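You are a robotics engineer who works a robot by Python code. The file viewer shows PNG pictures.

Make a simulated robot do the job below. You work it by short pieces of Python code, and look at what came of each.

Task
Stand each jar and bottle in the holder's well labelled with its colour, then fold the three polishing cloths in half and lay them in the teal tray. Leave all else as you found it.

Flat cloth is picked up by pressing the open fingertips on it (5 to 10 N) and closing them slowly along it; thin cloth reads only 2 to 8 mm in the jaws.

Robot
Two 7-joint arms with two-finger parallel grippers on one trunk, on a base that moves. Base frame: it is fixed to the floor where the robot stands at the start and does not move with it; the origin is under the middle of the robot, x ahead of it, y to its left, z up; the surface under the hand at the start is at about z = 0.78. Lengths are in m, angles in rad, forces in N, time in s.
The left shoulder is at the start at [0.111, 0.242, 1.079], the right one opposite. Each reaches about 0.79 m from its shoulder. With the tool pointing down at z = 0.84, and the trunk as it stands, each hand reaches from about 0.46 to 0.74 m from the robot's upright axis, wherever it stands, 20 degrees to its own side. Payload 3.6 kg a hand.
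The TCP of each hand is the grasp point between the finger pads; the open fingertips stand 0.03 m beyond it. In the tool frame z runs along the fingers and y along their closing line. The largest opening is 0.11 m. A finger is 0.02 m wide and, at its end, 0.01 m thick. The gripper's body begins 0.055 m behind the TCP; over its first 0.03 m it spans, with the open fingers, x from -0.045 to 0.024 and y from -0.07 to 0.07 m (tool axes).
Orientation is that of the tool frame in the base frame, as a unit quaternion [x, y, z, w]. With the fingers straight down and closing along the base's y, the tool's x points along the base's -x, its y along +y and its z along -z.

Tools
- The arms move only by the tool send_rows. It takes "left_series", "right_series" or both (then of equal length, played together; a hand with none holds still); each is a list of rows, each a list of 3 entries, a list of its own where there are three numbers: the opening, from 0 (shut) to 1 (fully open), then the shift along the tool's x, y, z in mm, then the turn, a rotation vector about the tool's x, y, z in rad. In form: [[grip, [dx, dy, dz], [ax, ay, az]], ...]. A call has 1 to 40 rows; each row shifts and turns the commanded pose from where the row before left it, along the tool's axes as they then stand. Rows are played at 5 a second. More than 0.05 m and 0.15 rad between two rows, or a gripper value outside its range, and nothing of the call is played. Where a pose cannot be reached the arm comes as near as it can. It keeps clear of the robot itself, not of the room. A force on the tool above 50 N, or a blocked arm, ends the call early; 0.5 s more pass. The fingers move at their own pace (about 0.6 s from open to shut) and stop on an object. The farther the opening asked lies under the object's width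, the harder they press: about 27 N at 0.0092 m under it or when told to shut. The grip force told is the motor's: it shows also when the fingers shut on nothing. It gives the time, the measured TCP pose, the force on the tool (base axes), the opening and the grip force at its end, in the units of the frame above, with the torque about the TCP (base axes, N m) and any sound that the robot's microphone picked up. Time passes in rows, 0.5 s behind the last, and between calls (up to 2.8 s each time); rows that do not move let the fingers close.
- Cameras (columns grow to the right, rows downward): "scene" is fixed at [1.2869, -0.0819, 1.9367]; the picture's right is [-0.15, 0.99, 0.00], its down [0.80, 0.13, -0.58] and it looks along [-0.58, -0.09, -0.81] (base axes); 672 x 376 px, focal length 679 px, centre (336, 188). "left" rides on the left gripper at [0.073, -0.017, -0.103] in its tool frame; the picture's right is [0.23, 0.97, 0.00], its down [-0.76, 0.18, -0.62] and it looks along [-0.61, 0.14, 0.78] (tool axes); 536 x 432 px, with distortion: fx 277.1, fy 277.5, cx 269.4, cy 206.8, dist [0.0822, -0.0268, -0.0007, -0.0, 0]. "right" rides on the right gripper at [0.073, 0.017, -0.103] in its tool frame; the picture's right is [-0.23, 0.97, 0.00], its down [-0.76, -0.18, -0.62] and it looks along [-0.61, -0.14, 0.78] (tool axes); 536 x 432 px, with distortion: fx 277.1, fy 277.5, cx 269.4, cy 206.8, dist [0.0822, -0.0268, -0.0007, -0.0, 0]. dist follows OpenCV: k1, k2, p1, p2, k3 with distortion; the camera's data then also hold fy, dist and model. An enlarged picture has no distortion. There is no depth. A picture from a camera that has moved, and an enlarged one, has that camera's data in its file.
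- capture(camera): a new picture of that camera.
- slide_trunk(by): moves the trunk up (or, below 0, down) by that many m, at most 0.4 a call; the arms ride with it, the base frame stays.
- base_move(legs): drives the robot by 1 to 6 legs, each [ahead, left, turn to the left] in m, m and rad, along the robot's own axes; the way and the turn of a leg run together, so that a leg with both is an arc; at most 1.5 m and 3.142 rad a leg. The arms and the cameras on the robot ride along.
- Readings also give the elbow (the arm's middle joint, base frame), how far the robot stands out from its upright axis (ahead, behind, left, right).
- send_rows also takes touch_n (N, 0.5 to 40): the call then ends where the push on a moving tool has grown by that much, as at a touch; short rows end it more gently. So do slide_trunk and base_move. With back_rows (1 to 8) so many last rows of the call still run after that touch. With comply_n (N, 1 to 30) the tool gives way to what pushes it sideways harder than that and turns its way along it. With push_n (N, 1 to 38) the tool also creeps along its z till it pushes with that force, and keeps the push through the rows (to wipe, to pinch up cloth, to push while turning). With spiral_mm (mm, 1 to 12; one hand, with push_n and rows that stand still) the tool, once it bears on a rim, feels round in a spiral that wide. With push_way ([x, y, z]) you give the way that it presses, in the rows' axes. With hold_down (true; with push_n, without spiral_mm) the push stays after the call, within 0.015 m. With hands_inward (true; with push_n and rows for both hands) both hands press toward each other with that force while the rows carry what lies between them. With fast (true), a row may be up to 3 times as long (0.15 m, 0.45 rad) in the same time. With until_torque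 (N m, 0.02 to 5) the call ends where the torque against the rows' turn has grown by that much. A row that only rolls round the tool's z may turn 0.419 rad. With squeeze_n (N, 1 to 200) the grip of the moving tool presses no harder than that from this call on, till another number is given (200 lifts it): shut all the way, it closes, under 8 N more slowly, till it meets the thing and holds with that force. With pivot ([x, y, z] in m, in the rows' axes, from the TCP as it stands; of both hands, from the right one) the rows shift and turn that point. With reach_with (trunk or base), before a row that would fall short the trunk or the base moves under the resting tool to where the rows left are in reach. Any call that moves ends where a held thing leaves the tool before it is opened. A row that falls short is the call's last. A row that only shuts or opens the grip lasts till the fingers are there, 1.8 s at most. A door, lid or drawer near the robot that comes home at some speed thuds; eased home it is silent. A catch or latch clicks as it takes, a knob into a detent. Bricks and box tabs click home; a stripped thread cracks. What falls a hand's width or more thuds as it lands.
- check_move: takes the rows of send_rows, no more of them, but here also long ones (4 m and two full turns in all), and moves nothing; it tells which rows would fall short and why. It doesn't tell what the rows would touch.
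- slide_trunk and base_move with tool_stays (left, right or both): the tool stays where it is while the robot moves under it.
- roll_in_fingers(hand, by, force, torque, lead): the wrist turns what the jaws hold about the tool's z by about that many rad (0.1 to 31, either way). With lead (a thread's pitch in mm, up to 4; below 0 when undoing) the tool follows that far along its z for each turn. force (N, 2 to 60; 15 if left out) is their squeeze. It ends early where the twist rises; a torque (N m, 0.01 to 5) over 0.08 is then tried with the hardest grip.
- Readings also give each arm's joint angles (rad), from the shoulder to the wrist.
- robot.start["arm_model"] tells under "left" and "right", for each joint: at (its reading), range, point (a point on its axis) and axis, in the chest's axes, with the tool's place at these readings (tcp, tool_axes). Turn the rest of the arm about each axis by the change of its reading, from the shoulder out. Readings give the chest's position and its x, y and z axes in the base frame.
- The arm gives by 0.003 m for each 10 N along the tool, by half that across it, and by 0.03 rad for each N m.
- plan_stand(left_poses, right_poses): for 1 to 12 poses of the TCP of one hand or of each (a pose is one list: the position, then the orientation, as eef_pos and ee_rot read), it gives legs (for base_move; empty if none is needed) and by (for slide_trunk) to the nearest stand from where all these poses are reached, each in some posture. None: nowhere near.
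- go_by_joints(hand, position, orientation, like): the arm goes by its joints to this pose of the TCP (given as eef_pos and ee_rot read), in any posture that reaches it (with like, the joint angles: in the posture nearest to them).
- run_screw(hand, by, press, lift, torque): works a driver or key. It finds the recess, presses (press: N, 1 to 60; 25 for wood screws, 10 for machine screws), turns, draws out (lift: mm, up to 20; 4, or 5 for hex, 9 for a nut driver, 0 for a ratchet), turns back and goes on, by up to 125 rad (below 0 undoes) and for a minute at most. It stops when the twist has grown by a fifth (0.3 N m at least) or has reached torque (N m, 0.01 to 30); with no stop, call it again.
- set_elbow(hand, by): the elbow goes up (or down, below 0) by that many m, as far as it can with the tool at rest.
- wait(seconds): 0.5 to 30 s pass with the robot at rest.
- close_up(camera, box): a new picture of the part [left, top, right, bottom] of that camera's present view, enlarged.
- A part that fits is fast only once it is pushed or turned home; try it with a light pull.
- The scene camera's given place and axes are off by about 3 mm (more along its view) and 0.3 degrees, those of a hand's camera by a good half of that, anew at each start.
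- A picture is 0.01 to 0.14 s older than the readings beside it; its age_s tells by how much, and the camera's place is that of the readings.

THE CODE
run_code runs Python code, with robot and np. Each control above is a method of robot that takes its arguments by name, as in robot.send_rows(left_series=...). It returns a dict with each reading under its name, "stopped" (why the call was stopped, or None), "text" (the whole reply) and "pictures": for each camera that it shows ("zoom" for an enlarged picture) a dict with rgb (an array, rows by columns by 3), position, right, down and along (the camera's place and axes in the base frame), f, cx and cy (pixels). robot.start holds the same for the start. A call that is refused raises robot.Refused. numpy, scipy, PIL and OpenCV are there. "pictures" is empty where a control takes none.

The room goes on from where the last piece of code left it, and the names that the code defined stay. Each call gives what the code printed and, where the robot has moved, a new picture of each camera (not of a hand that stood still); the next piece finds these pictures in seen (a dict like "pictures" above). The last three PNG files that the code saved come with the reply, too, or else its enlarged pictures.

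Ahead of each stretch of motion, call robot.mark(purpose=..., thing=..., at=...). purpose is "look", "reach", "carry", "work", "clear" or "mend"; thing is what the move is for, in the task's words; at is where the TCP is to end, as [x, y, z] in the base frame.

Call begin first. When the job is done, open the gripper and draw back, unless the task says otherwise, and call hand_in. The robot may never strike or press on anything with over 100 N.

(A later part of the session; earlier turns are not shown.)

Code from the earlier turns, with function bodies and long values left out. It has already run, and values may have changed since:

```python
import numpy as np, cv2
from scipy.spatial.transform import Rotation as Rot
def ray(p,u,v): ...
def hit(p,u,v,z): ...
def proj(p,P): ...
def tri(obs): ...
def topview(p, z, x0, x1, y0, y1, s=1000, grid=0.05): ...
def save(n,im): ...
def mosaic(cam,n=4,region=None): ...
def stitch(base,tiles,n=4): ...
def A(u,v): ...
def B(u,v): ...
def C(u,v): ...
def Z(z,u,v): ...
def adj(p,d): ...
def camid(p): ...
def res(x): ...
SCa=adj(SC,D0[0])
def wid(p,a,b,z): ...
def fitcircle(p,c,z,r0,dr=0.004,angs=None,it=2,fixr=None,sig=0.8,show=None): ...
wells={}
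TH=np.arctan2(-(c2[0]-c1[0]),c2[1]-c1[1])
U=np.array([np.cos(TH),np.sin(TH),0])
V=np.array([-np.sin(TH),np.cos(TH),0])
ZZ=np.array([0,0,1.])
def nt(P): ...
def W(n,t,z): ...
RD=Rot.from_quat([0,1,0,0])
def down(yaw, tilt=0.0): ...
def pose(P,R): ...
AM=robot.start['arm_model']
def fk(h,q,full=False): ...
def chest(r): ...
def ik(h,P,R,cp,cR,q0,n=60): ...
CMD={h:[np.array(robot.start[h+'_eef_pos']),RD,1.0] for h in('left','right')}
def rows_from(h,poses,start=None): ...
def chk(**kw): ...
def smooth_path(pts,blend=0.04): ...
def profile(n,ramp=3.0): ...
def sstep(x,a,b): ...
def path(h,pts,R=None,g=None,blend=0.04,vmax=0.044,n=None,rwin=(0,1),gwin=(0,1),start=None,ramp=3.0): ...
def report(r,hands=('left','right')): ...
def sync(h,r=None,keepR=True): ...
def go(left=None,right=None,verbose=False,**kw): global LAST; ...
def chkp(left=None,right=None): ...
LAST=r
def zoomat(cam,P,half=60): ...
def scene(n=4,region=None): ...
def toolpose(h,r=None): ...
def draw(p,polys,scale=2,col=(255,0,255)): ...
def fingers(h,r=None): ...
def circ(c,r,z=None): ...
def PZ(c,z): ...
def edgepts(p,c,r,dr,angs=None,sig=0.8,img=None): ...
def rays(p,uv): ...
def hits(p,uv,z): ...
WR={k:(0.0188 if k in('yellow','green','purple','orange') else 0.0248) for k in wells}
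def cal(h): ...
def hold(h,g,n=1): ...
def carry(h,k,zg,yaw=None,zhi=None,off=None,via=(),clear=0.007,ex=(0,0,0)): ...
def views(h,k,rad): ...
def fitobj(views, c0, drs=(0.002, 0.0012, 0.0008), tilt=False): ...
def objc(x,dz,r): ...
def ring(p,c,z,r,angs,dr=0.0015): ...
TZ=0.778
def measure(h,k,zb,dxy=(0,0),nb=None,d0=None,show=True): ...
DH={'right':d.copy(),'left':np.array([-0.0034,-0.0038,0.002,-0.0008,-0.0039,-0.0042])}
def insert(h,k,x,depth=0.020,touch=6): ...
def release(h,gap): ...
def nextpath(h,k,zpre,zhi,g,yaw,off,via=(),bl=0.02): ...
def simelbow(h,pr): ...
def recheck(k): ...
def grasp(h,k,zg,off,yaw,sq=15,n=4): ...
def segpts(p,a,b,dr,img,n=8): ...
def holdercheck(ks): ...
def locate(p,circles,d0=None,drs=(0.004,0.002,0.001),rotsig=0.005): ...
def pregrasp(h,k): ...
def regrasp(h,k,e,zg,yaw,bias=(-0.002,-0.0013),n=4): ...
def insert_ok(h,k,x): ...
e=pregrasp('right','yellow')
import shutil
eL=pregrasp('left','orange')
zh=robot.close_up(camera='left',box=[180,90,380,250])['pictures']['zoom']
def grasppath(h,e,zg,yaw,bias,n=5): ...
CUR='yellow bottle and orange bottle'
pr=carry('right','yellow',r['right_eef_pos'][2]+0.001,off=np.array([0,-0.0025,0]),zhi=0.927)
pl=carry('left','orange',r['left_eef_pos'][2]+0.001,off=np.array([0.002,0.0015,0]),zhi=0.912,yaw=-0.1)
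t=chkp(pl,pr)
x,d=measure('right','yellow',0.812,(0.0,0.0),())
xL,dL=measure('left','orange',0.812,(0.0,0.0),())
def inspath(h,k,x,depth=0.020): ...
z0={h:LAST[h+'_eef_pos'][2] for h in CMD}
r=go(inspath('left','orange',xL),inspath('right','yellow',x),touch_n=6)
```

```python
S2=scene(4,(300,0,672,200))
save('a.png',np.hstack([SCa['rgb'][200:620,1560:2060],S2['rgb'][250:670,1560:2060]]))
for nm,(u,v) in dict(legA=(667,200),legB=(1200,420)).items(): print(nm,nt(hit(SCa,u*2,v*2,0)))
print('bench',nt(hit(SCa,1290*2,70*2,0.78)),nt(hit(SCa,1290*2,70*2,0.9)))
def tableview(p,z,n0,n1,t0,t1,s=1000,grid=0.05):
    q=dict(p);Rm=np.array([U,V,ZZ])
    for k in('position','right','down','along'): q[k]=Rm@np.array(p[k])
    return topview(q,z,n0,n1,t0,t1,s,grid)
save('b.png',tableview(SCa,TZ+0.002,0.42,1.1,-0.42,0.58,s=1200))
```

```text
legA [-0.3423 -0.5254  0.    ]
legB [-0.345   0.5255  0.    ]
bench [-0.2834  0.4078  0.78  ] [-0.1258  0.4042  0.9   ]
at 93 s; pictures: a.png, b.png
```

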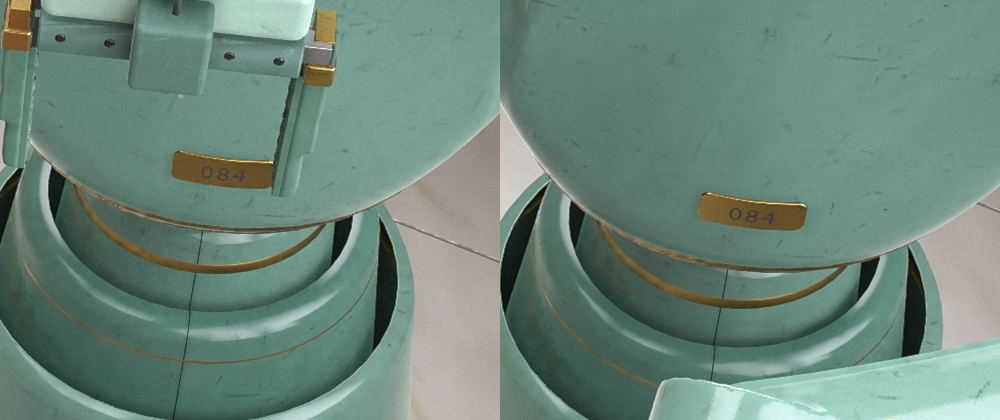

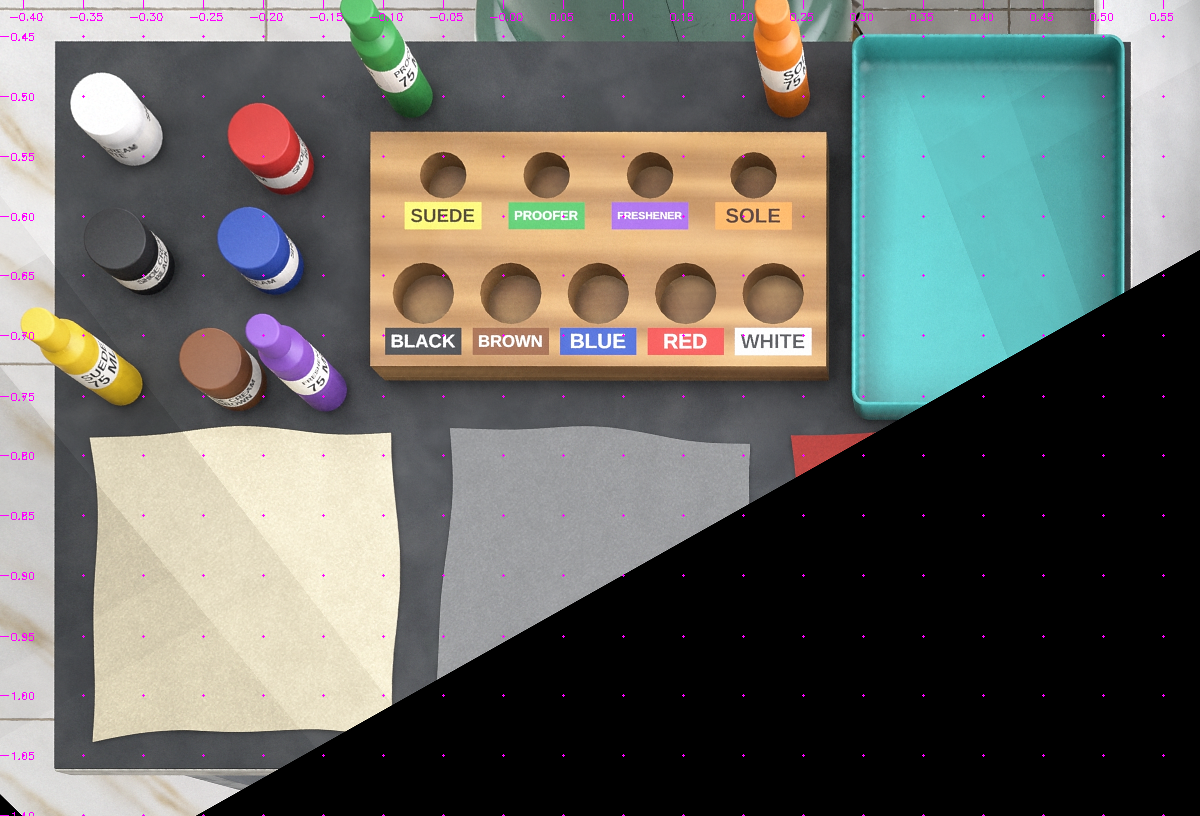

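```python
def inchest(p,r):
    cp,cR=chest(r);q=dict(p);q['position']=cR.T@(p['position']-cp)
    for k in('right','down','along'): q[k]=cR.T@p[k]
    return q
q0=inchest(SCa,robot.start);q1=inchest(S2,LAST)
for nm,a,b in(('8',(224,174),(252,216)),('tl',(174,152),(201,193)),('bl',(172,176),(198,219))):
    X,e=tri([(q0,a[0]+1560,a[1]+200),(q1,b[0]+1560,b[1]+250)]);cp0,cR0=chest(robot.start);print(nm,X,cp0+cR0@X,e)
print(LAST['text'])
# probe the body with check_move: hand drawn back towards the chest at several heights
cp,cR=chest(LAST)
for z in(0.80,0.9,1.0):
    print(z,chk(right=[(np.array([0.53,-0.15,0.97]),down(np.pi/2)),(np.array([0.45,-0.02,z]),down(np.pi/2)),(np.array([0.2,0.02,z]),down(np.pi/2))],left=[(np.array([0.6,0.25,1.0]),RD)]*3))
```

```text
8 [ 0.1437  0.0001 -0.2705] [ 0.1621 -0.0001  0.7858] [np.float64(0.00010578163546462452), np.float64(0.00010578163546460239)]
tl [ 0.1342 -0.0299 -0.2683] [ 0.1535 -0.0301  0.7904] [np.float64(1.4691382266168457e-05), np.float64(1.4691382266190089e-05)]
bl [ 0.1559 -0.0302 -0.2582] [ 0.1771 -0.0304  0.7946] [np.float64(0.0003309369057580184), np.float64(0.0003309369057580509)]
t: 93.2
left_eef_pos: [0.6195, -0.0022, 0.8654]
left_ee_rot: [0.052, 0.999, -0.001, 0.001]
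left_force: [-0.1, 0.1, -0.9]
left_ft_torque: [0.0, 0.0, 0.01]
left_finger_gap: 0.0346
left_grip_force: 15.5
left_joint angles: [1.861, 0.079, -1.698, 1.306, 2.175, -1.754, 1.658]
left_elbow: [0.493, 0.257, 1.086]
right_eef_pos: [0.5304, -0.2441, 0.8685]
right_ee_rot: [0.131, 0.991, 0.0, 0.0]
right_force: [-0.2, -0.2, -1.0]
right_ft_torque: [0.03, -0.02, 0.0]
right_finger_gap: 0.0346
right_grip_force: 13.2
right_joint angles: [1.363, 0.997, -1.079, 2.094, 2.185, -2.213, 2.065]
right_elbow: [0.3561, -0.47, 1.006]
left joints allow a turn about the tool's z of: [5.061, -1.92]
right joints allow a turn about the tool's z of: [1.047, -5.411]
trunk travel left (down, up): [-0.198, 0.565]
robot x, y, heading: [0.0681, 0.0172, -0.003]
stands out: [0.6, 0.31, 0.3, 0.56]
chest position: [0.1612, 0.02, 1.0842]
chest axes: [[0.967, -0.0009, -0.2548], [0.001, 1.0, 0.0002], [0.2548, -0.0004, 0.967]]
stopped in row 7 (left hand): the force on the tool changed by as much as was asked; the commanded pose now lies on the row's line, as far along as the tool got
0.8 right hand would fall short: row 3 (row 3: the arm would meet the robot's body; short by 0.148 m and 0.0 rad; no clear posture reaches the last pose from here; it does with the base -0.071 m ahead and 0.071 to the left and the trunk moved by 0.15; with reach_with the robot looks for a place from which the rows are in reach)
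0.9 right hand would fall short: row 3 (row 3: the arm would meet the robot's body; short by 0.161 m and 0.0 rad; no clear posture reaches the last pose from here; it does with the base -0.071 m ahead and 0.071 to the left and the trunk moved by 0.3; with reach_with the robot looks for a place from which the rows are in reach)
1.0 right hand would fall short: row 3 (row 3: the arm would meet the robot's body; short by 0.149 m and 0.0 rad; the last pose is in reach with the trunk moved by 0.45 m; with reach_with the robot looks for a place from which the rows are in reach)
at 93 s; pictures: scene
```

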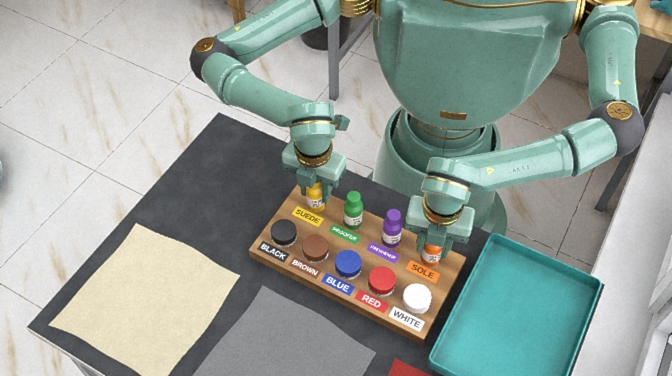

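```python
def chestpose(nb,tb,psi,th):
    Rz=Rot.from_euler('z',TH+np.radians(psi));th=np.radians(th)
    return W(nb,tb,0)+Rz.apply([0.361*np.sin(th),0,0.735+0.361*np.cos(th)]),(Rz*Rot.from_euler('y',th)).as_matrix()
def segd(a,b,c,d):
    s=np.linspace(0,1,15)[:,None];A_=a+(b-a)*s;B_=c+(d-c)*s
    return np.linalg.norm(A_[:,None]-B_[None],axis=2).min()
def caps(pts,P,R):
    return [(pts[1],pts[3],.05),(pts[3],pts[5],.045),(pts[5],pts[6],.045),(pts[6],P+R.apply([0,0,-.07]),.045),(P+R.apply([.075,0,-.105]),P+R.apply([.075,0,-.11]),.025)]
def evalstand(st,tg,q0=None,verbose=True):
    cp,cR=chestpose(*st);out={};cs={}
    for h,(P,R) in tg.items():
        q=np.array((q0 or {}).get(h,LAST[h+'_joint angles']));p0,M0=fk(h,q);p0=cp+cR@p0;r0=Rot.from_matrix(cR@M0);rv=(r0.inv()*R).as_rotvec()
        for s in np.linspace(0,1,9)[1:]: q,e,pts=ik(h,p0+(P-p0)*s,r0*Rot.from_rotvec(rv*s),cp,cR,q)
        out[h]=q;cs[h]=caps(pts,P,R)
        if verbose: print('  ',h,'err',round(e,4),'q',q.round(2),'elbow',nt(pts[3]).round(3),'ext',round(np.linalg.norm(pts[5]-pts[1]),3))
    if len(cs)==2 and verbose: print('   arm gap',round(min(segd(a,b,c,d)-r1-r2 for a,b,r1 in cs['left'] for c,d,r2 in cs['right']),3))
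    return out
def pair(nf,nn_,t,z,tilt=0,yaw=0): return {'left':(W(nf,t,z),down(TH+yaw,tilt)),'right':(W(nn_,t,z),down(TH+yaw,tilt))}
for th in(15,30):
  for st in[(0.215,-0.15,-15),(0.215,-0.15,-22)]:
    print('cream',st,th);qa=evalstand((*st,th),pair(0.99,0.82,-0.217,0.81,0.0 if th>20 else 0.26))
print('grey');qb=evalstand((0.215,0.04,-10,30),pair(0.99,0.82,0.078,0.81),qa)
print('grey');qb=evalstand((0.215,-0.03,-3,30),pair(0.99,0.82,0.078,0.81),qa)
print('red');qc=evalstand((0.225,0.19,0,30),pair(0.99,0.82,0.365,0.81),qb)
for st in[(0.05,0.10,15),(0.05,0.13,8),(0.08,0.08,15)]:
  for t,z in((0.46,0.93),(0.35,0.82)):
    print('tray',st,t);qd=evalstand((*st,30),pair(0.705,0.535,t,z),qb)
```

```text
cream (0.215, -0.15, -15) 15
   left err 0.0184 q [ 1.7  -0.1  -1.64  0.19  1.85 -1.39  0.99] elbow [ 0.665 -0.082  1.035] ext 0.603
   right err 0.0001 q [ 1.39 -0.19 -1.12  1.01  1.34 -1.89  1.37] elbow [ 0.551 -0.403  0.961] ext 0.553
   arm gap -0.012
cream (0.215, -0.15, -22) 15
   left err 0.0001 q [ 1.71  0.21 -1.65  0.55  1.83 -1.45  1.19] elbow [ 0.709 -0.049  1.038] ext 0.593
   right err 0.0248 q [ 1.51 -0.37 -1.28  0.7   1.41 -1.67  1.19] elbow [ 0.53  -0.387  0.998] ext 0.584
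   arm gap 0.019
cream (0.215, -0.15, -15) 30
   left err 0.0001 q [ 2.04  0.18 -1.6   0.75  2.13 -1.82  1.41] elbow [ 0.776 -0.023  1.019] ext 0.58
   right err 0.0001 q [ 1.69 -0.17 -1.12  1.22  1.89 -2.39  1.85] elbow [ 0.637 -0.43   0.93 ] ext 0.525
   arm gap 0.025
cream (0.215, -0.15, -22) 30
   left err 0.0 q [ 2.05  0.48 -1.62  1.06  2.13 -1.8   1.52] elbow [0.802 0.001 1.023] ext 0.548
   right err 0.014 q [ 1.79 -0.37 -1.24  0.93  1.83 -2.16  1.6 ] elbow [ 0.611 -0.42   0.964] ext 0.563
   arm gap 0.023
grey
   left err 0.0001 q [ 2.03  0.31 -1.59  0.91  2.12 -1.82  1.34] elbow [0.764 0.258 1.019] ext 0.565
   right err 0.0 q [ 1.8  -0.3  -1.27  1.04  1.88 -2.18  1.85] elbow [ 0.663 -0.162  0.962] ext 0.55
   arm gap 0.016
grey
   left err 0.0001 q [ 2.03  0.2  -1.56  0.75  2.11 -1.83  1.18] elbow [0.737 0.217 1.017] ext 0.58
   right err 0.0 q [ 1.81 -0.31 -1.27  1.    1.88 -2.16  1.92] elbow [ 0.685 -0.176  0.965] ext 0.555
   arm gap -0.008
red
   left err 0.0001 q [ 2.02  0.28 -1.56  0.83  2.11 -1.84  1.13] elbow [0.73  0.49  1.016] ext 0.573
   right err 0.0358 q [ 1.97 -0.37 -1.51  0.8   2.02 -1.91  1.83] elbow [0.7   0.089 1.004] ext 0.576
   arm gap -0.004
tray (0.05, 0.1, 15) 0.46
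   left err 0.0 q [ 2.23  0.42 -1.53  1.13  2.36 -2.12  1.18] elbow [0.436 0.558 1.078] ext 0.539
   right err 0.1191 q [ 2.31 -0.37 -1.57  0.7   2.44 -2.01  2.19] elbow [0.531 0.124 1.099] ext 0.584
   arm gap -0.014
tray (0.05, 0.1, 15) 0.35
   left err 0.0 q [ 2.05  0.24 -1.59  1.2   2.12 -1.85  1.28] elbow [0.465 0.51  1.023] ext 0.529
   right err 0.0 q [ 1.85 -0.15 -1.39  1.43  2.05 -2.16  2.55] elbow [0.571 0.066 0.969] ext 0.491
   arm gap 0.005
tray (0.05, 0.13, 8) 0.46
   left err 0.0 q [ 2.25  0.64 -1.56  1.36  2.39 -2.1   1.31] elbow [0.452 0.594 1.08 ] ext 0.504
   right err 0.1689 q [ 2.34 -0.37 -1.57  0.71  2.46 -1.98  2.15] elbow [0.529 0.095 1.106] ext 0.583
   arm gap -0.007
tray (0.05, 0.13, 8) 0.35
   left err 0.0 q [ 2.06  0.43 -1.61  1.4   2.13 -1.83  1.41] elbow [0.489 0.542 1.027] ext 0.496
   right err 0.0 q [ 1.84 -0.26 -1.4   1.36  2.03 -2.17  2.47] elbow [0.548 0.064 0.968] ext 0.503
   arm gap 0.023
tray (0.08, 0.08, 15) 0.46
   left err 0.0 q [ 2.24  0.55 -1.54  1.3   2.38 -2.11  1.22] elbow [0.441 0.571 1.079] ext 0.513
   right err 0.157 q [ 2.33 -0.37 -1.57  0.7   2.45 -1.99  2.24] elbow [0.56  0.104 1.104] ext 0.584
   arm gap -0.015
tray (0.08, 0.08, 15) 0.35
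   left err 0.0 q [ 2.05  0.37 -1.6   1.39  2.12 -1.84  1.34] elbow [0.476 0.526 1.025] ext 0.498
   right err 0.0 q [ 1.85 -0.23 -1.42  1.4   2.05 -2.15  2.6 ] elbow [0.588 0.068 0.971] ext 0.496
   arm gap 0.014
at 93 s; pictures: none, as the robot has not moved
```

```python
def RT(yaw,roll=0.,axis=None):
    R=down(TH+np.radians(yaw))
    return Rot.from_rotvec((U if axis is None else axis)*np.radians(roll))*R
def pickpose(n,t,z,sep=0.17): return {'left':(W(n,t+sep/2,z),RT(-90)),'right':(W(n,t-sep/2,z),RT(90))}
def laypose(t,z,roll,n=0.62,sep=0.17):
    # t,z: fingertips; roll>0 points the fingers towards +t
    o={}
    for h,dn,y in(('left',-sep/2,0),('right',sep/2,180)):
        R=RT(y,roll);o[h]=(W(n+dn,t,z)-R.apply([0,0,0.03]),R)
    return o
print(laypose(.4,.8,20)['left'][1].apply([0,0,1])@V)
th=14.8
print('cream');qa=evalstand((0.25,-0.135,-5,th),pickpose(0.905,-0.217,0.81))
print('grey');qb=evalstand((0.25,0.078,0,th),pickpose(0.905,0.078,0.81),qa)
print('red');qc=evalstand((0.25,0.22,8,th),pickpose(0.905,0.36,0.81),qb)
for st in[(0.09,0.08,45),(0.10,0.10,38),(0.12,0.12,40)]:
  for t,z,ro in((0.45,1.01,15),(0.47,0.875,25),(0.34,0.80,10)):
    print('tray',st,t,z);qd=evalstand((*st,th),laypose(t,z,ro),qa if z>1 else qd)
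z=zoomat('scene',W(0.80,-0.16,TZ),56);save('a.png',cv2.resize(z['rgb'],None,fx=2,fy=2,interpolation=cv2.INTER_CUBIC))
```

```text
0.3420201433256687
cream
   left err 0.0001 q [ 1.63  0.05 -1.43  0.79  1.92 -1.84 -0.17] elbow [0.687 0.057 1.021] ext 0.576
   right err 0.0001 q [ 1.4   0.01 -0.72  0.78  1.43 -2.19 -0.41] elbow [ 0.633 -0.396  0.969] ext 0.577
   arm gap 0.08
grey
   left err 0.0001 q [ 1.62  0.12 -1.42  0.84  1.92 -1.85 -0.27] elbow [0.668 0.328 1.019] ext 0.572
   right err 0.0001 q [ 1.37 -0.01 -0.72  0.84  1.45 -2.23 -0.23] elbow [ 0.651 -0.14   0.962] ext 0.572
   arm gap 0.08
red
   left err 0.0002 q [ 1.63  0.13 -1.37  0.69  1.9  -1.84 -0.59] elbow [0.629 0.531 1.022] ext 0.585
   right err 0.0001 q [ 1.45 -0.15 -0.75  0.64  1.36 -2.11 -0.15] elbow [0.673 0.103 0.985] ext 0.588
   arm gap 0.08
tray (0.09, 0.08, 45) 0.45 1.01
   left err 0.0 q [ 2.18 -0.19 -1.62  0.95  2.45 -2.21  1.11] elbow [0.259 0.469 1.182] ext 0.56
   right err 0.0001 q [ 1.7   0.17 -0.5   0.91  1.87 -2.61 -0.87] elbow [0.586 0.18  1.066] ext 0.564
   arm gap 0.063
tray (0.09, 0.08, 45) 0.47 0.875
   left err 0.0 q [ 1.95 -0.18 -1.77  1.12  2.06 -2.    1.16] elbow [0.268 0.484 1.11 ] ext 0.54
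   right err 0.0001 q [ 1.31  0.2  -0.4   1.16  1.43 -2.11 -1.25] elbow [0.574 0.151 0.95 ] ext 0.534
   arm gap 0.062
tray (0.09, 0.08, 45) 0.34 0.8
   left err 0.0 q [ 1.78 -0.31 -1.74  1.1   2.04 -1.84  1.22] elbow [0.288 0.446 1.061] ext 0.542
   right err 0.0 q [ 1.08  0.43 -0.44  1.46  1.7  -2.43 -1.01] elbow [0.586 0.064 0.902] ext 0.486
   arm gap 0.064
tray (0.1, 0.1, 38) 0.45 1.01
   left err 0.0001 q [ 2.24  0.03 -1.69  1.27  2.52 -2.16  1.28] elbow [0.277 0.522 1.202] ext 0.518
   right err 0.0002 q [ 1.74  0.02 -0.53  0.82  1.78 -2.52 -0.97] elbow [0.578 0.177 1.077] ext 0.573
   arm gap 0.061
tray (0.1, 0.1, 38) 0.47 0.875
   left err 0.0 q [ 2.01  0.02 -1.82  1.4   2.13 -2.01  1.36] elbow [0.296 0.531 1.128] ext 0.497
   right err 0.0001 q [ 1.36  0.09 -0.49  1.09  1.42 -2.05 -1.29] elbow [0.572 0.146 0.961] ext 0.543
   arm gap 0.061
tray (0.1, 0.1, 38) 0.34 0.8
   left err 0.0 q [ 1.82 -0.14 -1.77  1.36  2.06 -1.82  1.42] elbow [0.323 0.491 1.071] ext 0.504
   right err 0.0 q [ 1.14  0.33 -0.54  1.41  1.67 -2.39 -1.04] elbow [0.584 0.063 0.907] ext 0.495
   arm gap 0.064
tray (0.12, 0.12, 40) 0.45 1.01
   left err 0.0001 q [ 2.27  0.   -1.68  1.34  2.55 -2.13  1.33] elbow [0.284 0.538 1.21 ] ext 0.506
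   right err 0.0001 q [ 1.66  0.18 -0.6   1.13  2.12 -2.73 -0.62] elbow [0.622 0.176 1.05 ] ext 0.538
   arm gap 0.072
tray (0.12, 0.12, 40) 0.47 0.875
   left err 0.0 q [ 2.04 -0.03 -1.84  1.46  2.16 -1.99  1.42] elbow [0.308 0.545 1.137] ext 0.486
   right err 0.0001 q [ 1.21  0.07 -0.31  1.34  1.44 -2.32 -1.13] elbow [0.576 0.169 0.92 ] ext 0.506
   arm gap 0.062
tray (0.12, 0.12, 40) 0.34 0.8
   left err 0.0 q [ 1.84 -0.19 -1.79  1.41  2.07 -1.8   1.48] elbow [0.336 0.503 1.076] ext 0.495
   right err 0.0001 q [ 1.    0.34 -0.4   1.61  1.81 -2.65 -0.84] elbow [0.59  0.076 0.877] ext 0.459
   arm gap 0.064
at 93 s; pictures: a.png
```

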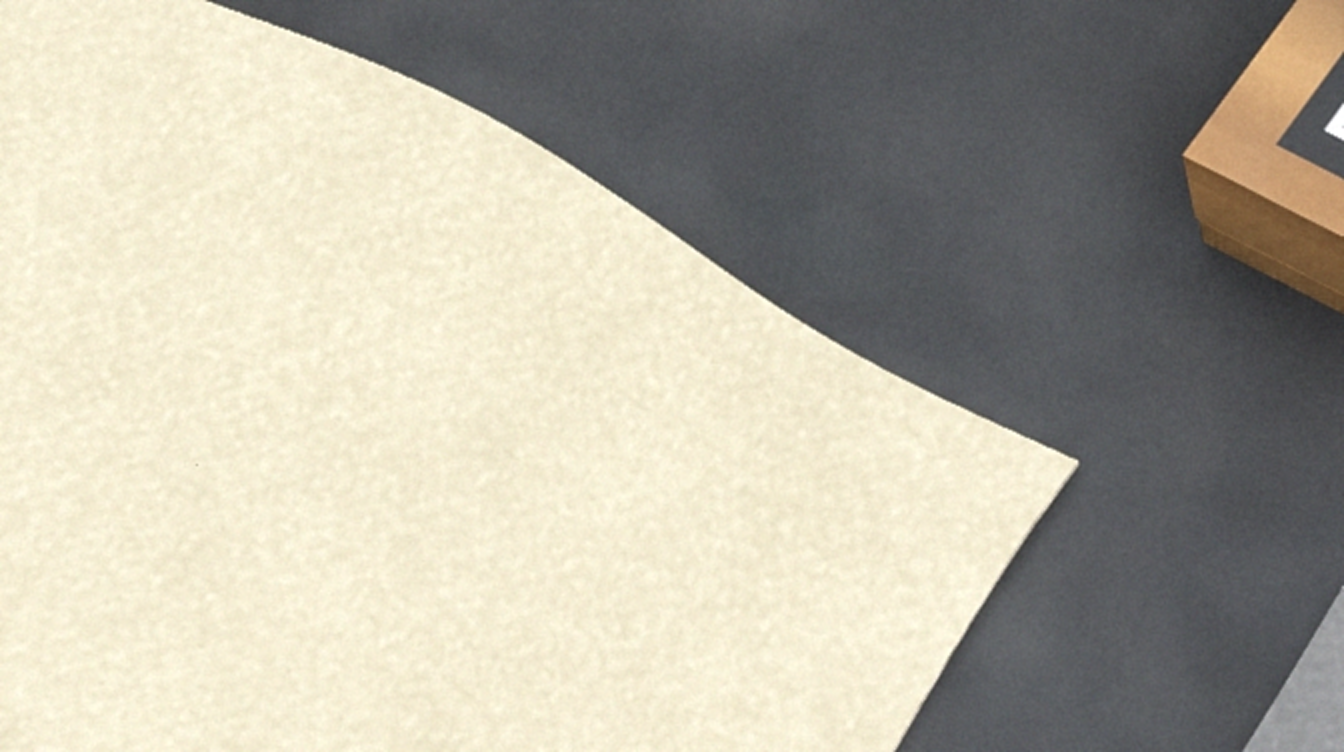

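```python
def raise_elbow(h,q,dz,cp,cR):
    P,M,pts,ax=fk(h,q,True);Pw=cp+cR@P;Rw=Rot.from_matrix(cR@M);z0=(cp+cR@pts[3])[2];rg=np.array(AM[h]['range'])
    for i in range(200):
        P,M,pts,ax=fk(h,q,True);J=np.vstack([np.cross(ax,P-pts).T,ax.T]);nv=np.linalg.svd(J)[2][-1]
        g=(cR@(np.cross(ax[:3],pts[3]-pts[:3]).T@nv[:3]))[2]
        if abs(g)<0.005 or ((cp+cR@pts[3])[2]-z0-dz)*np.sign(dz)>=0:break
        qn=q+nv*np.sign(g*dz)*0.02
        if np.any(qn<rg[:,0]+.03) or np.any(qn>rg[:,1]-.03):break
        q,e,_=ik(h,Pw,Rw,cp,cR,qn)
    return q
def standnow(r=None):
    cp,cR=chest(r or LAST);psi=np.arctan2(cR[1,0],cR[0,0]);th=np.arcsin(-cR[2,0])
    b=cp-0.361*np.sin(th)*np.array([np.cos(psi),np.sin(psi),0]);return (*nt(b)[:2],np.degrees(psi-TH),np.degrees(th))
def restand(tg,a,b):
    # poses given at stand a -> the same arm poses at stand b
    Rz=Rot.from_euler('z',np.radians(b[2]-a[2]));return {h:(W(b[0],b[1],0)+Rz.apply(P-W(a[0],a[1],0)),Rz*R) for h,(P,R) in tg.items()}
def turnform(a,b,n,side=1):
    # both hands as one rigid pair, from formation a to b
    ca=(a['left'][0]+a['right'][0])/2;cb=(b['left'][0]+b['right'][0])/2
    va=a['right'][0]-a['left'][0];vb=b['right'][0]-b['left'][0]
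    dy=np.arctan2(np.cross(va,vb)[2],va[:2]@vb[:2]);out=[]
    for s in n:
        sp,sr=(s,s) if np.isscalar(s) else s
        c=ca+(cb-ca)*sp;v=Rot.from_euler('z',dy*sr).apply(va);v=v/np.linalg.norm(v)*((1-sr)*np.linalg.norm(va)+sr*np.linalg.norm(vb));v[2]=(1-sr)*va[2]+sr*vb[2]
        out.append({h:(c+sg*v/2,a[h][1]*Rot.from_rotvec((a[h][1].inv()*b[h][1]).as_rotvec()*sr)) for h,sg in(('left',-1),('right',1))})
    return out
st0=standnow();print(st0)
SCR=(0.25,-0.135,-5,14.8);SGR=(0.25,0.078,0,14.8);SRD=(0.25,0.21,8,14.8);STR=(0.09,0.08,45,14.8)
def simround(q,sp,tp,verbose=True):
    print(' pinch');q=evalstand(sp,pickpose(0.905,tp,0.808),q)
    q=evalstand(sp,pickpose(0.89,tp,0.93),q,False)
    for f in turnform(pickpose(0.89,tp,0.93),restand(laypose(0.45,1.01,15),STR,sp),[.33,.66,1]): q=evalstand(sp,f,q,False)
    print(' high');q=evalstand(STR,laypose(0.45,1.01,15),q)
    print(' touch');q=evalstand(STR,laypose(0.47,0.875,25),q)
    print(' low');q=evalstand(STR,laypose(0.34,0.80,10),q)
    q=evalstand(STR,laypose(0.36,0.93,0),q,False)
    return q
for dl,dr in((0.08,0.12),):
    cp,cR=chest(LAST);q=evalstand(st0,{h:(CMD[h][0]+[0,0,0.09],CMD[h][1]) for h in CMD})
    q={'left':raise_elbow('left',q['left'],dl,cp,cR),'right':raise_elbow('right',q['right'],dr,cp,cR)}
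    print('raised');q=evalstand(st0,{h:(CMD[h][0]+[0,0,0.09],CMD[h][1]) for h in CMD},q)
    print('form');q=evalstand(st0,restand(pickpose(0.895,-0.217,0.96),SCR,st0),q)
    q=simround(q,SCR,-0.217)
    q=evalstand(STR,restand(pickpose(0.895,0.078,0.96),SGR,STR),q)
    q=simround(q,SGR,0.078)
```

```text
(np.float64(0.057841311627538625), np.float64(0.04299814732262719), np.float64(20.3913082330414), np.float64(14.76173453867535))
   left err 0.0 q [ 2.03  0.07 -1.66  1.28  2.4  -1.9   1.71] elbow [0.367 0.409 1.141] ext 0.517
   right err 0.0 q [ 1.68  1.   -1.15  2.07  2.53 -2.37  2.21] elbow [ 0.511 -0.311  1.063] ext 0.358
   arm gap 0.168
raised
   left err 0.0 q [ 2.36 -0.04 -2.16  1.28  2.72 -1.46  1.35] elbow [0.349 0.369 1.222] ext 0.517
   right err 0.0001 q [ 2.46  0.97 -2.11  2.07  2.39 -1.7   1.75] elbow [ 0.487 -0.315  1.184] ext 0.358
   arm gap 0.168
form
   left err 0.0 q [ 2.08  0.08 -1.84  0.89  2.52 -1.86 -0.12] elbow [0.364 0.413 1.149] ext 0.566
   right err 0.0001 q [ 1.96  0.2  -1.59  0.9   2.35 -2.04 -0.27] elbow [ 0.546 -0.067  1.121] ext 0.566
   arm gap 0.08
 pinch
   left err 0.0002 q [ 1.8   0.04 -1.9   0.79  2.25 -1.58 -0.29] elbow [0.691 0.053 1.062] ext 0.577
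   right err 0.0002 q [ 1.7   0.14 -1.61  0.78  2.05 -1.73 -0.49] elbow [ 0.647 -0.428  1.038] ext 0.577
   arm gap 0.08
 high
   left err 0.0001 q [ 2.4  -0.24 -2.03  0.95  2.71 -1.87  0.84] elbow [0.249 0.44  1.229] ext 0.56
   right err 0.0001 q [ 1.98  0.37 -1.31  0.91  2.22 -2.02 -1.13] elbow [0.611 0.135 1.131] ext 0.565
   arm gap 0.071
 touch
   left err 0.0 q [ 2.23 -0.3  -2.21  1.12  2.35 -1.57  0.94] elbow [0.272 0.444 1.176] ext 0.54
   right err 0.0 q [ 1.65  0.5  -1.25  1.16  1.86 -1.53 -1.3 ] elbow [0.629 0.1   1.039] ext 0.534
   arm gap 0.074
 low
   left err 0.0021 q [ 1.99 -0.37 -2.02  1.1   2.26 -1.55  1.08] elbow [0.292 0.43  1.111] ext 0.542
   right err 0.0 q [ 1.57  0.76 -1.37  1.46  1.91 -1.67 -1.17] elbow [0.646 0.019 1.022] ext 0.486
   arm gap 0.077
   left err 0.0 q [ 1.99  0.17 -1.63  0.94  2.38 -2.01 -0.13] elbow [0.199 0.564 1.127] ext 0.561
   right err 0.0001 q [ 2.    0.17 -1.66  0.95  2.4  -1.98 -0.15] elbow [0.574 0.189 1.131] ext 0.561
   arm gap 0.08
 pinch
   left err 0.0001 q [ 1.72  0.12 -1.66  0.84  2.08 -1.71 -0.33] elbow [0.672 0.329 1.042] ext 0.572
   right err 0.0001 q [ 1.73  0.12 -1.69  0.84  2.1  -1.68 -0.34] elbow [ 0.672 -0.173  1.045] ext 0.572
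   arm gap 0.08
 high
   left err 0.0001 q [ 2.31 -0.21 -1.86  0.95  2.59 -1.99  0.95] elbow [0.252 0.455 1.211] ext 0.56
   right err 0.0001 q [ 2.    0.38 -1.36  0.91  2.25 -1.99 -1.14] elbow [0.611 0.133 1.136] ext 0.564
   arm gap 0.071
 touch
   left err 0.0 q [ 2.12 -0.23 -2.04  1.12  2.22 -1.74  1.04] elbow [0.27  0.465 1.152] ext 0.54
   right err 0.0 q [ 1.68  0.51 -1.31  1.16  1.88 -1.5  -1.31] elbow [0.63  0.099 1.045] ext 0.534
   arm gap 0.074
 low
   left err 0.0 q [ 1.96 -0.36 -1.98  1.1   2.23 -1.58  1.11] elbow [0.292 0.432 1.105] ext 0.542
   right err 0.0 q [ 1.61  0.77 -1.43  1.46  1.92 -1.64 -1.18] elbow [0.647 0.018 1.03 ] ext 0.486
   arm gap 0.077
at 93 s; pictures: none, as the robot has not moved
```

```python
robot.mark(purpose='clear',thing='yellow bottle and orange bottle',at=list(PZ(CMD['right'][0],0.965)))
P={}
for h in CMD:
    a=hold(h,0.05/0.11);P[h]=a+path(h,[PZ(CMD[h][0],0.965)],start=a[-1],n=5,ramp=2)
r=go(P['left'],P['right'])
robot.mark(purpose='reach',thing='cream polishing cloth',at=list(W(0.905,-0.30,0.81)))
r=robot.set_elbow(hand='right',by=0.12);LAST=r;report(r);print(r['right_joint angles'])
r=robot.set_elbow(hand='left',by=0.07);LAST=r;report(r);print(r['left_joint angles'])
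S3=scene(4,(230,140,500,350));save('a.png',S3['rgb'][600:1400,950:2000])
```

```text
t 95.1 stopped: None
left pos [ 0.62   -0.0024  0.9656] nt [0.5818 0.2143 0.9656] err mm [ 0.5 -0.2  0.6] rot err [-0.002 -0.002 -0.004] F [0.0, 0.1, -0.1] gap 0.0505 gf 0.1 elbow nt [0.366 0.409 1.147]
right pos [ 0.5304 -0.2448  0.9646] nt [ 0.5825 -0.0441  0.9646] err mm [ 0.  -0.7 -0.4] rot err [ 0.002 -0.    -0.006] F [0.0, -0.1, -0.2] gap 0.0505 gf 0.0 elbow nt [ 0.51  -0.312  1.071]
["left joints allow a turn about the tool's z of: [5.236, -1.745]", "right joints allow a turn about the tool's z of: [1.396, -5.585]"]
t 96.8 stopped: None
left pos [ 0.62   -0.0028  0.9648] nt [0.5819 0.2139 0.9648] err mm [ 0.5 -0.6 -0.2] rot err [-0.002  0.    -0.004] F [0.0, 0.0, -0.1] gap 0.0505 gf 0.1 elbow nt [0.366 0.409 1.147]
right pos [ 0.5308 -0.2443  0.9644] nt [ 0.5827 -0.0435  0.9644] err mm [ 0.4 -0.2 -0.6] rot err [ 0.004  0.001 -0.002] F [0.3, 0.0, -0.3] gap 0.0505 gf 0.1 elbow nt [ 0.487 -0.316  1.182]
[2.454, 0.979, -2.075, 2.061, 2.419, -1.737, 1.766]
t 98.0 stopped: None
left pos [ 0.6204 -0.0019  0.965 ] nt [0.582  0.2149 0.965 ] err mm [0.9 0.3 0. ] rot err [-0.004  0.    -0.002] F [-0.1, 0.0, -0.1] gap 0.0505 gf 0.1 elbow nt [0.351 0.383 1.211]
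right pos [ 0.5306 -0.2444  0.9646] nt [ 0.5825 -0.0437  0.9646] err mm [ 0.2 -0.3 -0.4] rot err [ 0.002  0.004 -0.002] F [0.0, -0.3, -0.2] gap 0.0505 gf 0.0 elbow nt [ 0.487 -0.316  1.183]
[2.302, 0.002, -2.042, 1.271, 2.646, -1.567, 1.433]
at 98 s; pictures: scene, right, left, a.png
```

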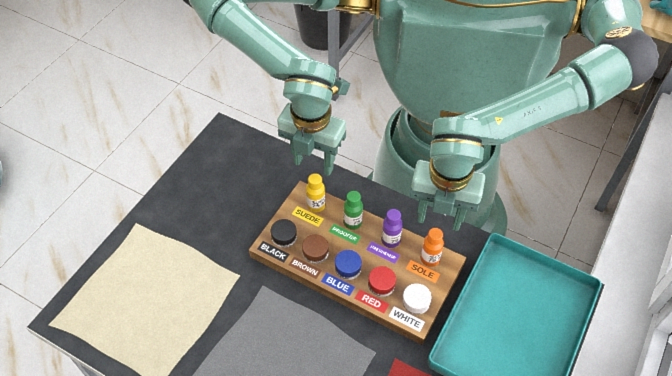

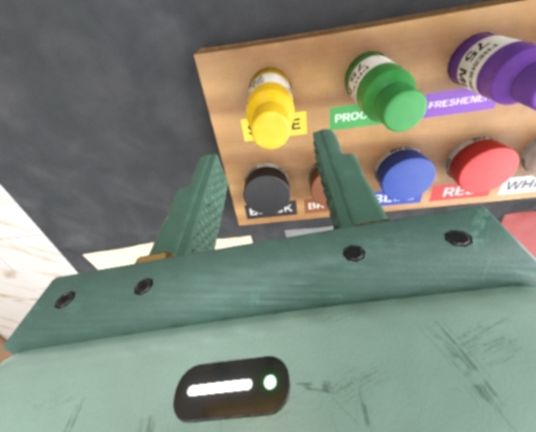

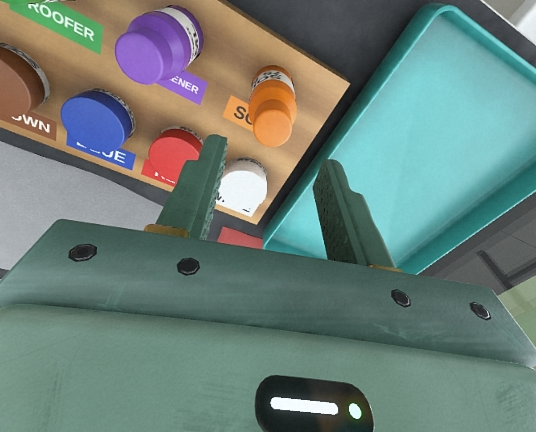

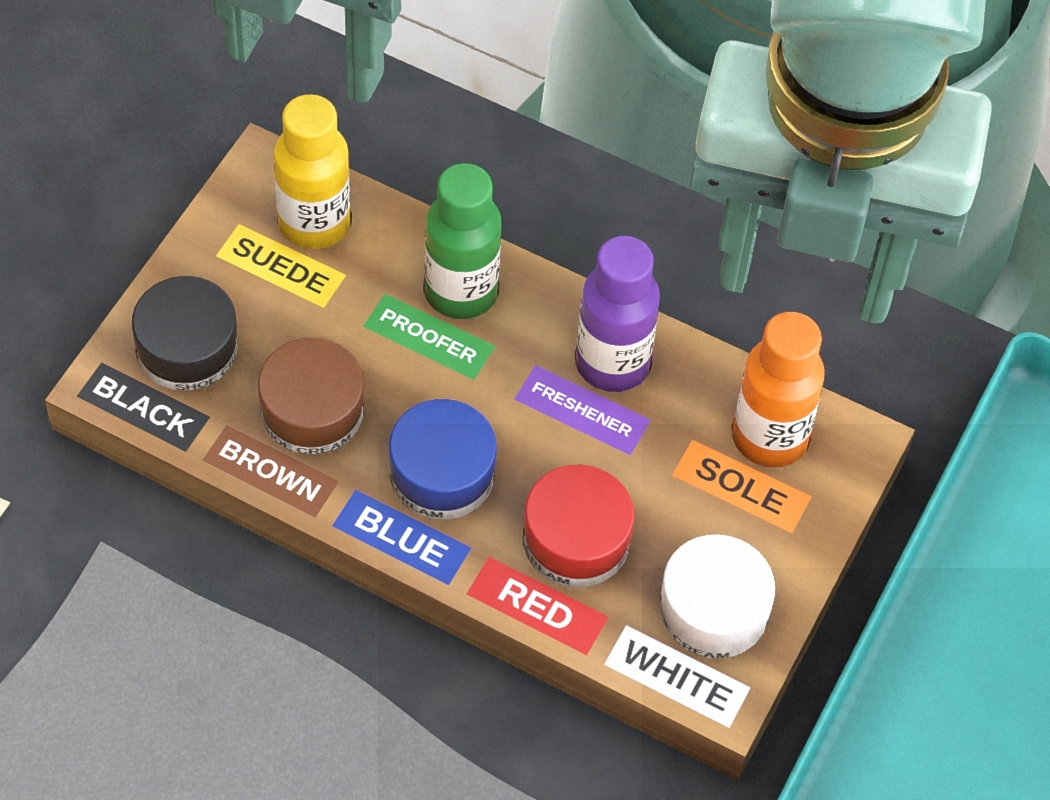

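```python
for k in wells:
    c=hit(S3,*proj(S3,PZ(wells[k],0.830 if WR[k]>.02 else 0.892)),0.830 if WR[k]>.02 else 0.892)
    o=fitcircle(S3,c,c[2],0.0248 if WR[k]>.02 else .0128,0.002,angs=np.arange(90,271,5),fixr=0.0248 if WR[k]>.02 else .0128);print(k,((o[0]-wells[k])[:2]*1000).round(1),round(o[3],2))
for h in CMD: sync(h,keepR=False)
st0=standnow()
SCR=(0.24,-0.135,-5,14.8);SGR=(0.24,0.078,0,14.8);SRD=(0.245,0.21,8,14.8)
def emu(seq):
    fs=[restand(f,s,st0) for f,s in seq]
    return chk(left=[f['left'] for f in fs],right=[f['right'] for f in fs])
for sp,tp in((SCR,-0.217),(SGR,0.078),(SRD,0.36)):
    hi=restand(laypose(0.45,1.01,15),STR,sp)
    seq=[(pickpose(0.905,tp,0.90),sp),(pickpose(0.905,tp,0.805),sp),(pickpose(0.89,tp,0.93),sp)]+[(f,sp) for f in turnform(pickpose(0.89,tp,0.93),hi,[.25,.5,.75,1])]+[(laypose(0.47,0.875,25),STR),(laypose(0.34,0.80,10),STR),(laypose(0.32,0.80,0),STR)]
    print(emu(seq))
```

```text
yellow [ 0.3 -0.3] 0.97
green [-0.3  0. ] 1.0
purple [-0.4 -0.1] 1.0
orange [-0.4  0. ] 1.0
black [0.  0.3] 0.95
brown [ 0.2 -0.1] 0.84
blue [-0.7  0. ] 0.97
red [-0.7  0.4] 1.0
white [ 0.6 -0.1] 1.0
every row is in reach
every row is in reach
every row is in reach
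at 98 s; pictures: scene
```

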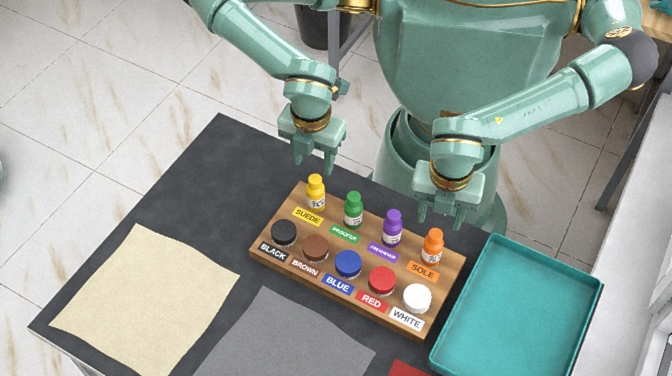

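```python
def leg(a,b):
    d=W(b[0],b[1],0)-W(a[0],a[1],0);dth=np.radians(b[2]-a[2])
    v=Rot.from_euler('z',-(TH+np.radians(a[2]))-dth/2).apply(d)/np.sinc(dth/2/np.pi)
    return [float(v[0]),float(v[1]),float(dth)]
def drive(*stands):
    global LAST
    a=a0=standnow();legs=[]
    for b in stands: legs.append(leg(a,b));a=b
    r=robot.base_move(legs=legs);LAST=r;s=standnow()
    new=restand({h:(CMD[h][0],CMD[h][1]) for h in CMD},a0,s)
    for h in CMD: CMD[h][0],CMD[h][1]=new[h]
    print('legs',np.round(legs,3),'stand',np.round(s,4));report(r)
    print([l for l in r['text'].split('\n') if not l.startswith(('left','right','t:','chest'))])
    for h in CMD: sync(h)
    return r
robot.mark(purpose='reach',thing='cream polishing cloth',at=list(W(0.905,-0.30,0.81)))
r=drive((0.205,-0.135,-5))
```

```text
legs [[ 0.123 -0.198 -0.443]] stand [ 0.2077 -0.1396 -4.6682 14.7558]
t 100.3 stopped: None
left pos [ 0.6356 -0.457   0.9645] nt [ 0.7552 -0.2062  0.9645] err mm [-0.3 -0.  -0.5] rot err [ 0.002 -0.001  0.001] F [0.2, -0.1, 0.2] gap 0.0505 gf 0.1 elbow nt [0.618 0.045 1.211]
right pos [ 0.4514 -0.6385  0.9636] nt [ 0.646  -0.4406  0.9636] err mm [-0.4  0.1 -1. ] rot err [-0.004 -0.002 -0.   ] F [0.0, -0.4, -0.4] gap 0.0505 gf 0.0 elbow nt [ 0.444 -0.646  1.183]
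['trunk travel left (down, up): [-0.198, 0.565]', 'robot x, y, heading: [0.1477, -0.2051, -0.436]', 'stands out: [0.6, 0.32, 0.3, 0.56]']
at 100 s; pictures: scene, right, left
```

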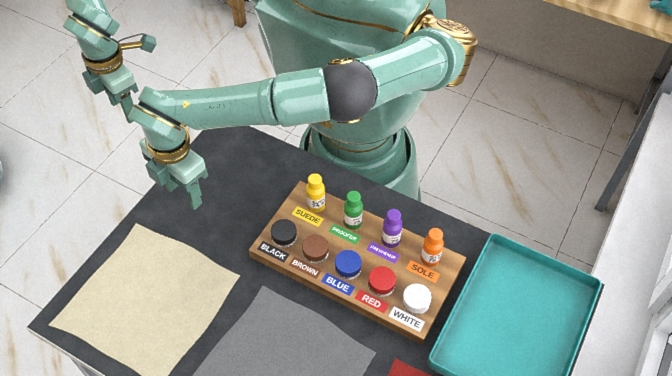

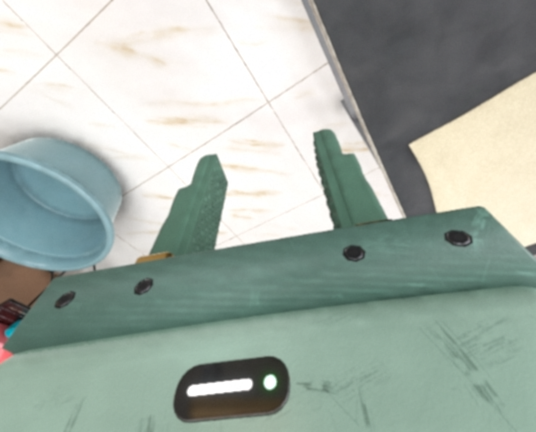

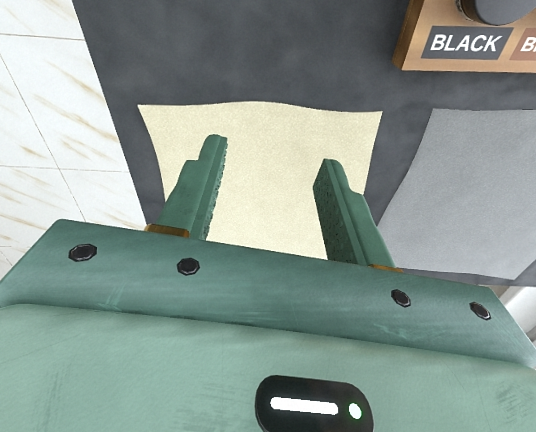

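```python
save('a.png',cv2.resize(SCa['rgb'][560:1000,1380:2100],None,fx=1.7,fy=1.7,interpolation=cv2.INTER_CUBIC))
for z in(0.0,0.05,0.1): print(z,hit(SCa,1990,905,z),hit(SCa,2003,800,z),hit(SCa,1418,690,z))
ph=robot.capture(camera='right')['pictures']['right'];print('leg',nt(hit(ph,343,101,0)))
z=robot.close_up(camera='right',box=[290,40,420,200])['pictures']['zoom'];save('b.png',z['rgb'])
pl_=robot.capture(camera='left')['pictures']['left']
save('c.png',tableview(adj(pl_,DH['left']*[0,0,1,0,0,0]),TZ+0.002,0.65,1.1,-0.42,0.3,s=1400))
```

```text
0.0 [-0.018   0.2661  0.    ] [-0.1287  0.2752  0.    ] [-0.168  -0.2431  0.    ]
0.05 [0.0157 0.2571 0.05  ] [-0.0921  0.266   0.05  ] [-0.1304 -0.239   0.05  ]
0.1 [0.0495 0.2481 0.1   ] [-0.0556  0.2568  0.1   ] [-0.0928 -0.2348  0.1   ]
leg [ 1.0249 -0.3574  0.    ]
at 100 s; pictures: a.png, b.png, c.png
```

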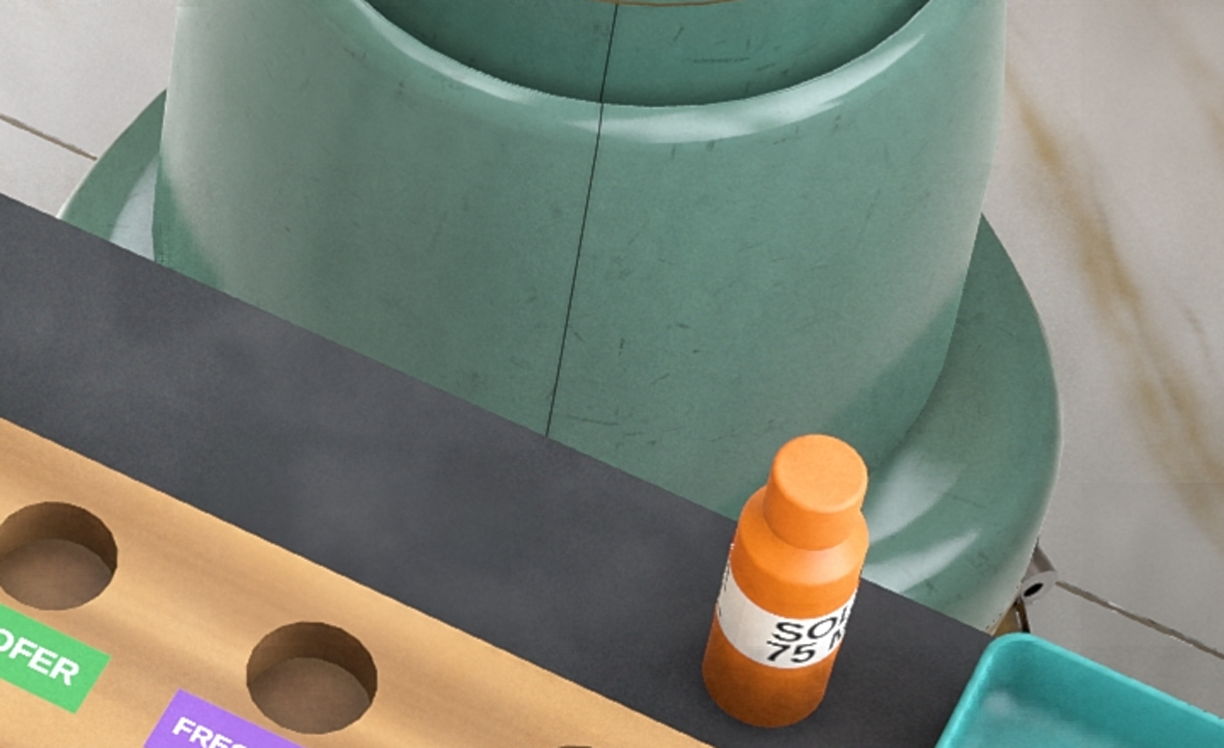

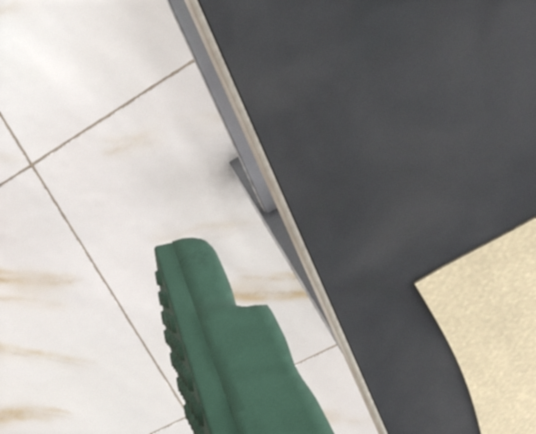

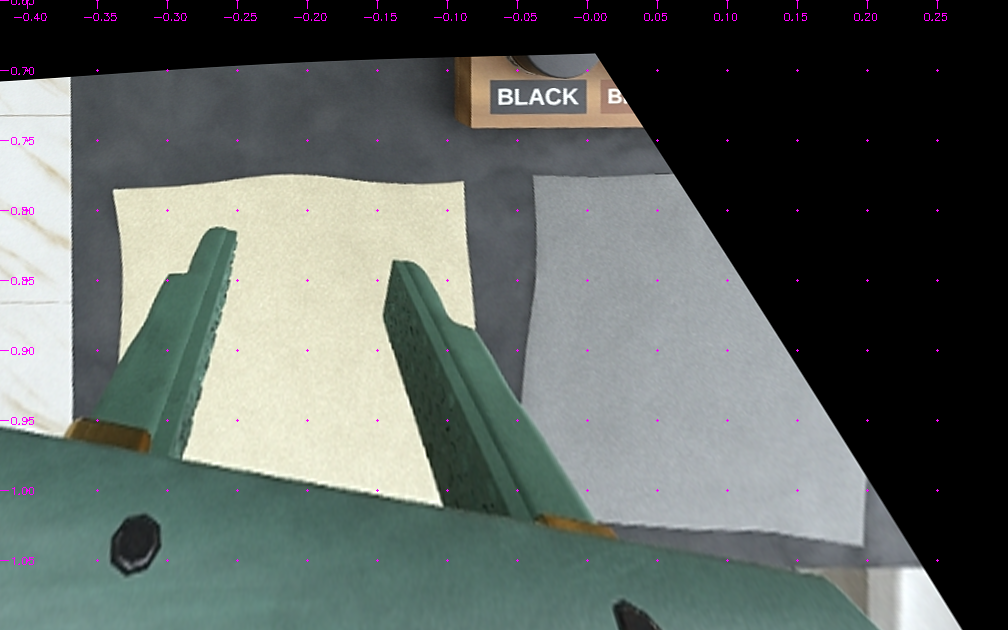

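```python
r=robot.slide_trunk(by=-0.02);LAST=r;report(r);print(r['text']);print(standnow())
```

```text
t 101.3 stopped: None
left pos [ 0.6357 -0.4541  0.9461] nt [ 0.7543 -0.2034  0.9461] err mm [  0.1   2.9 -18.4] rot err [-0.    -0.001  0.001] F [-0.2, 0.0, 0.0] gap 0.0505 gf 0.0 elbow nt [0.643 0.064 1.154]
right pos [ 0.4518 -0.6364  0.9447] nt [ 0.6456 -0.4385  0.9447] err mm [  0.4   2.1 -18.9] rot err [-0.006 -0.003 -0.   ] F [0.0, -0.2, -0.2] gap 0.0505 gf 0.1 elbow nt [ 0.452 -0.653  1.141]
t: 101.3
left_eef_pos: [0.6357, -0.4541, 0.9461]
left_ee_rot: [0.266, 0.964, -0.002, 0.0]
left_force: [-0.2, 0.0, 0.0]
left_ft_torque: [0.0, -0.03, 0.01]
left_finger_gap: 0.0505
left_grip_force: 0.0
left_joint angles: [2.178, 0.075, -1.789, 1.319, 2.484, -1.773, 1.639]
left_elbow: [0.6248, -0.1641, 1.1542]
right_eef_pos: [0.4518, -0.6364, 0.9447]
right_ee_rot: [0.341, 0.94, -0.001, 0.001]
right_force: [0.0, -0.2, -0.2]
right_ft_torque: [0.02, 0.0, 0.01]
right_finger_gap: 0.0505
right_grip_force: 0.1
right_joint angles: [2.358, 1.026, -1.916, 2.098, 2.419, -1.848, 1.864]
right_elbow: [0.195, -0.7699, 1.1411]
trunk travel left (down, up): [-0.178, 0.585]
robot x, y, heading: [0.1476, -0.2046, -0.436]
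stands out: [0.6, 0.32, 0.3, 0.56]
chest position: [0.2366, -0.2442, 1.0649]
chest axes: [[0.8701, -0.4072, -0.2779], [0.4239, 0.9057, 0.0001], [0.2517, -0.1178, 0.9606]]
(np.float64(0.20700230141225268), np.float64(-0.13806692412283544), np.float64(-4.634592519972715), np.float64(16.13491004833968))
at 101 s; pictures: scene, right, left
```

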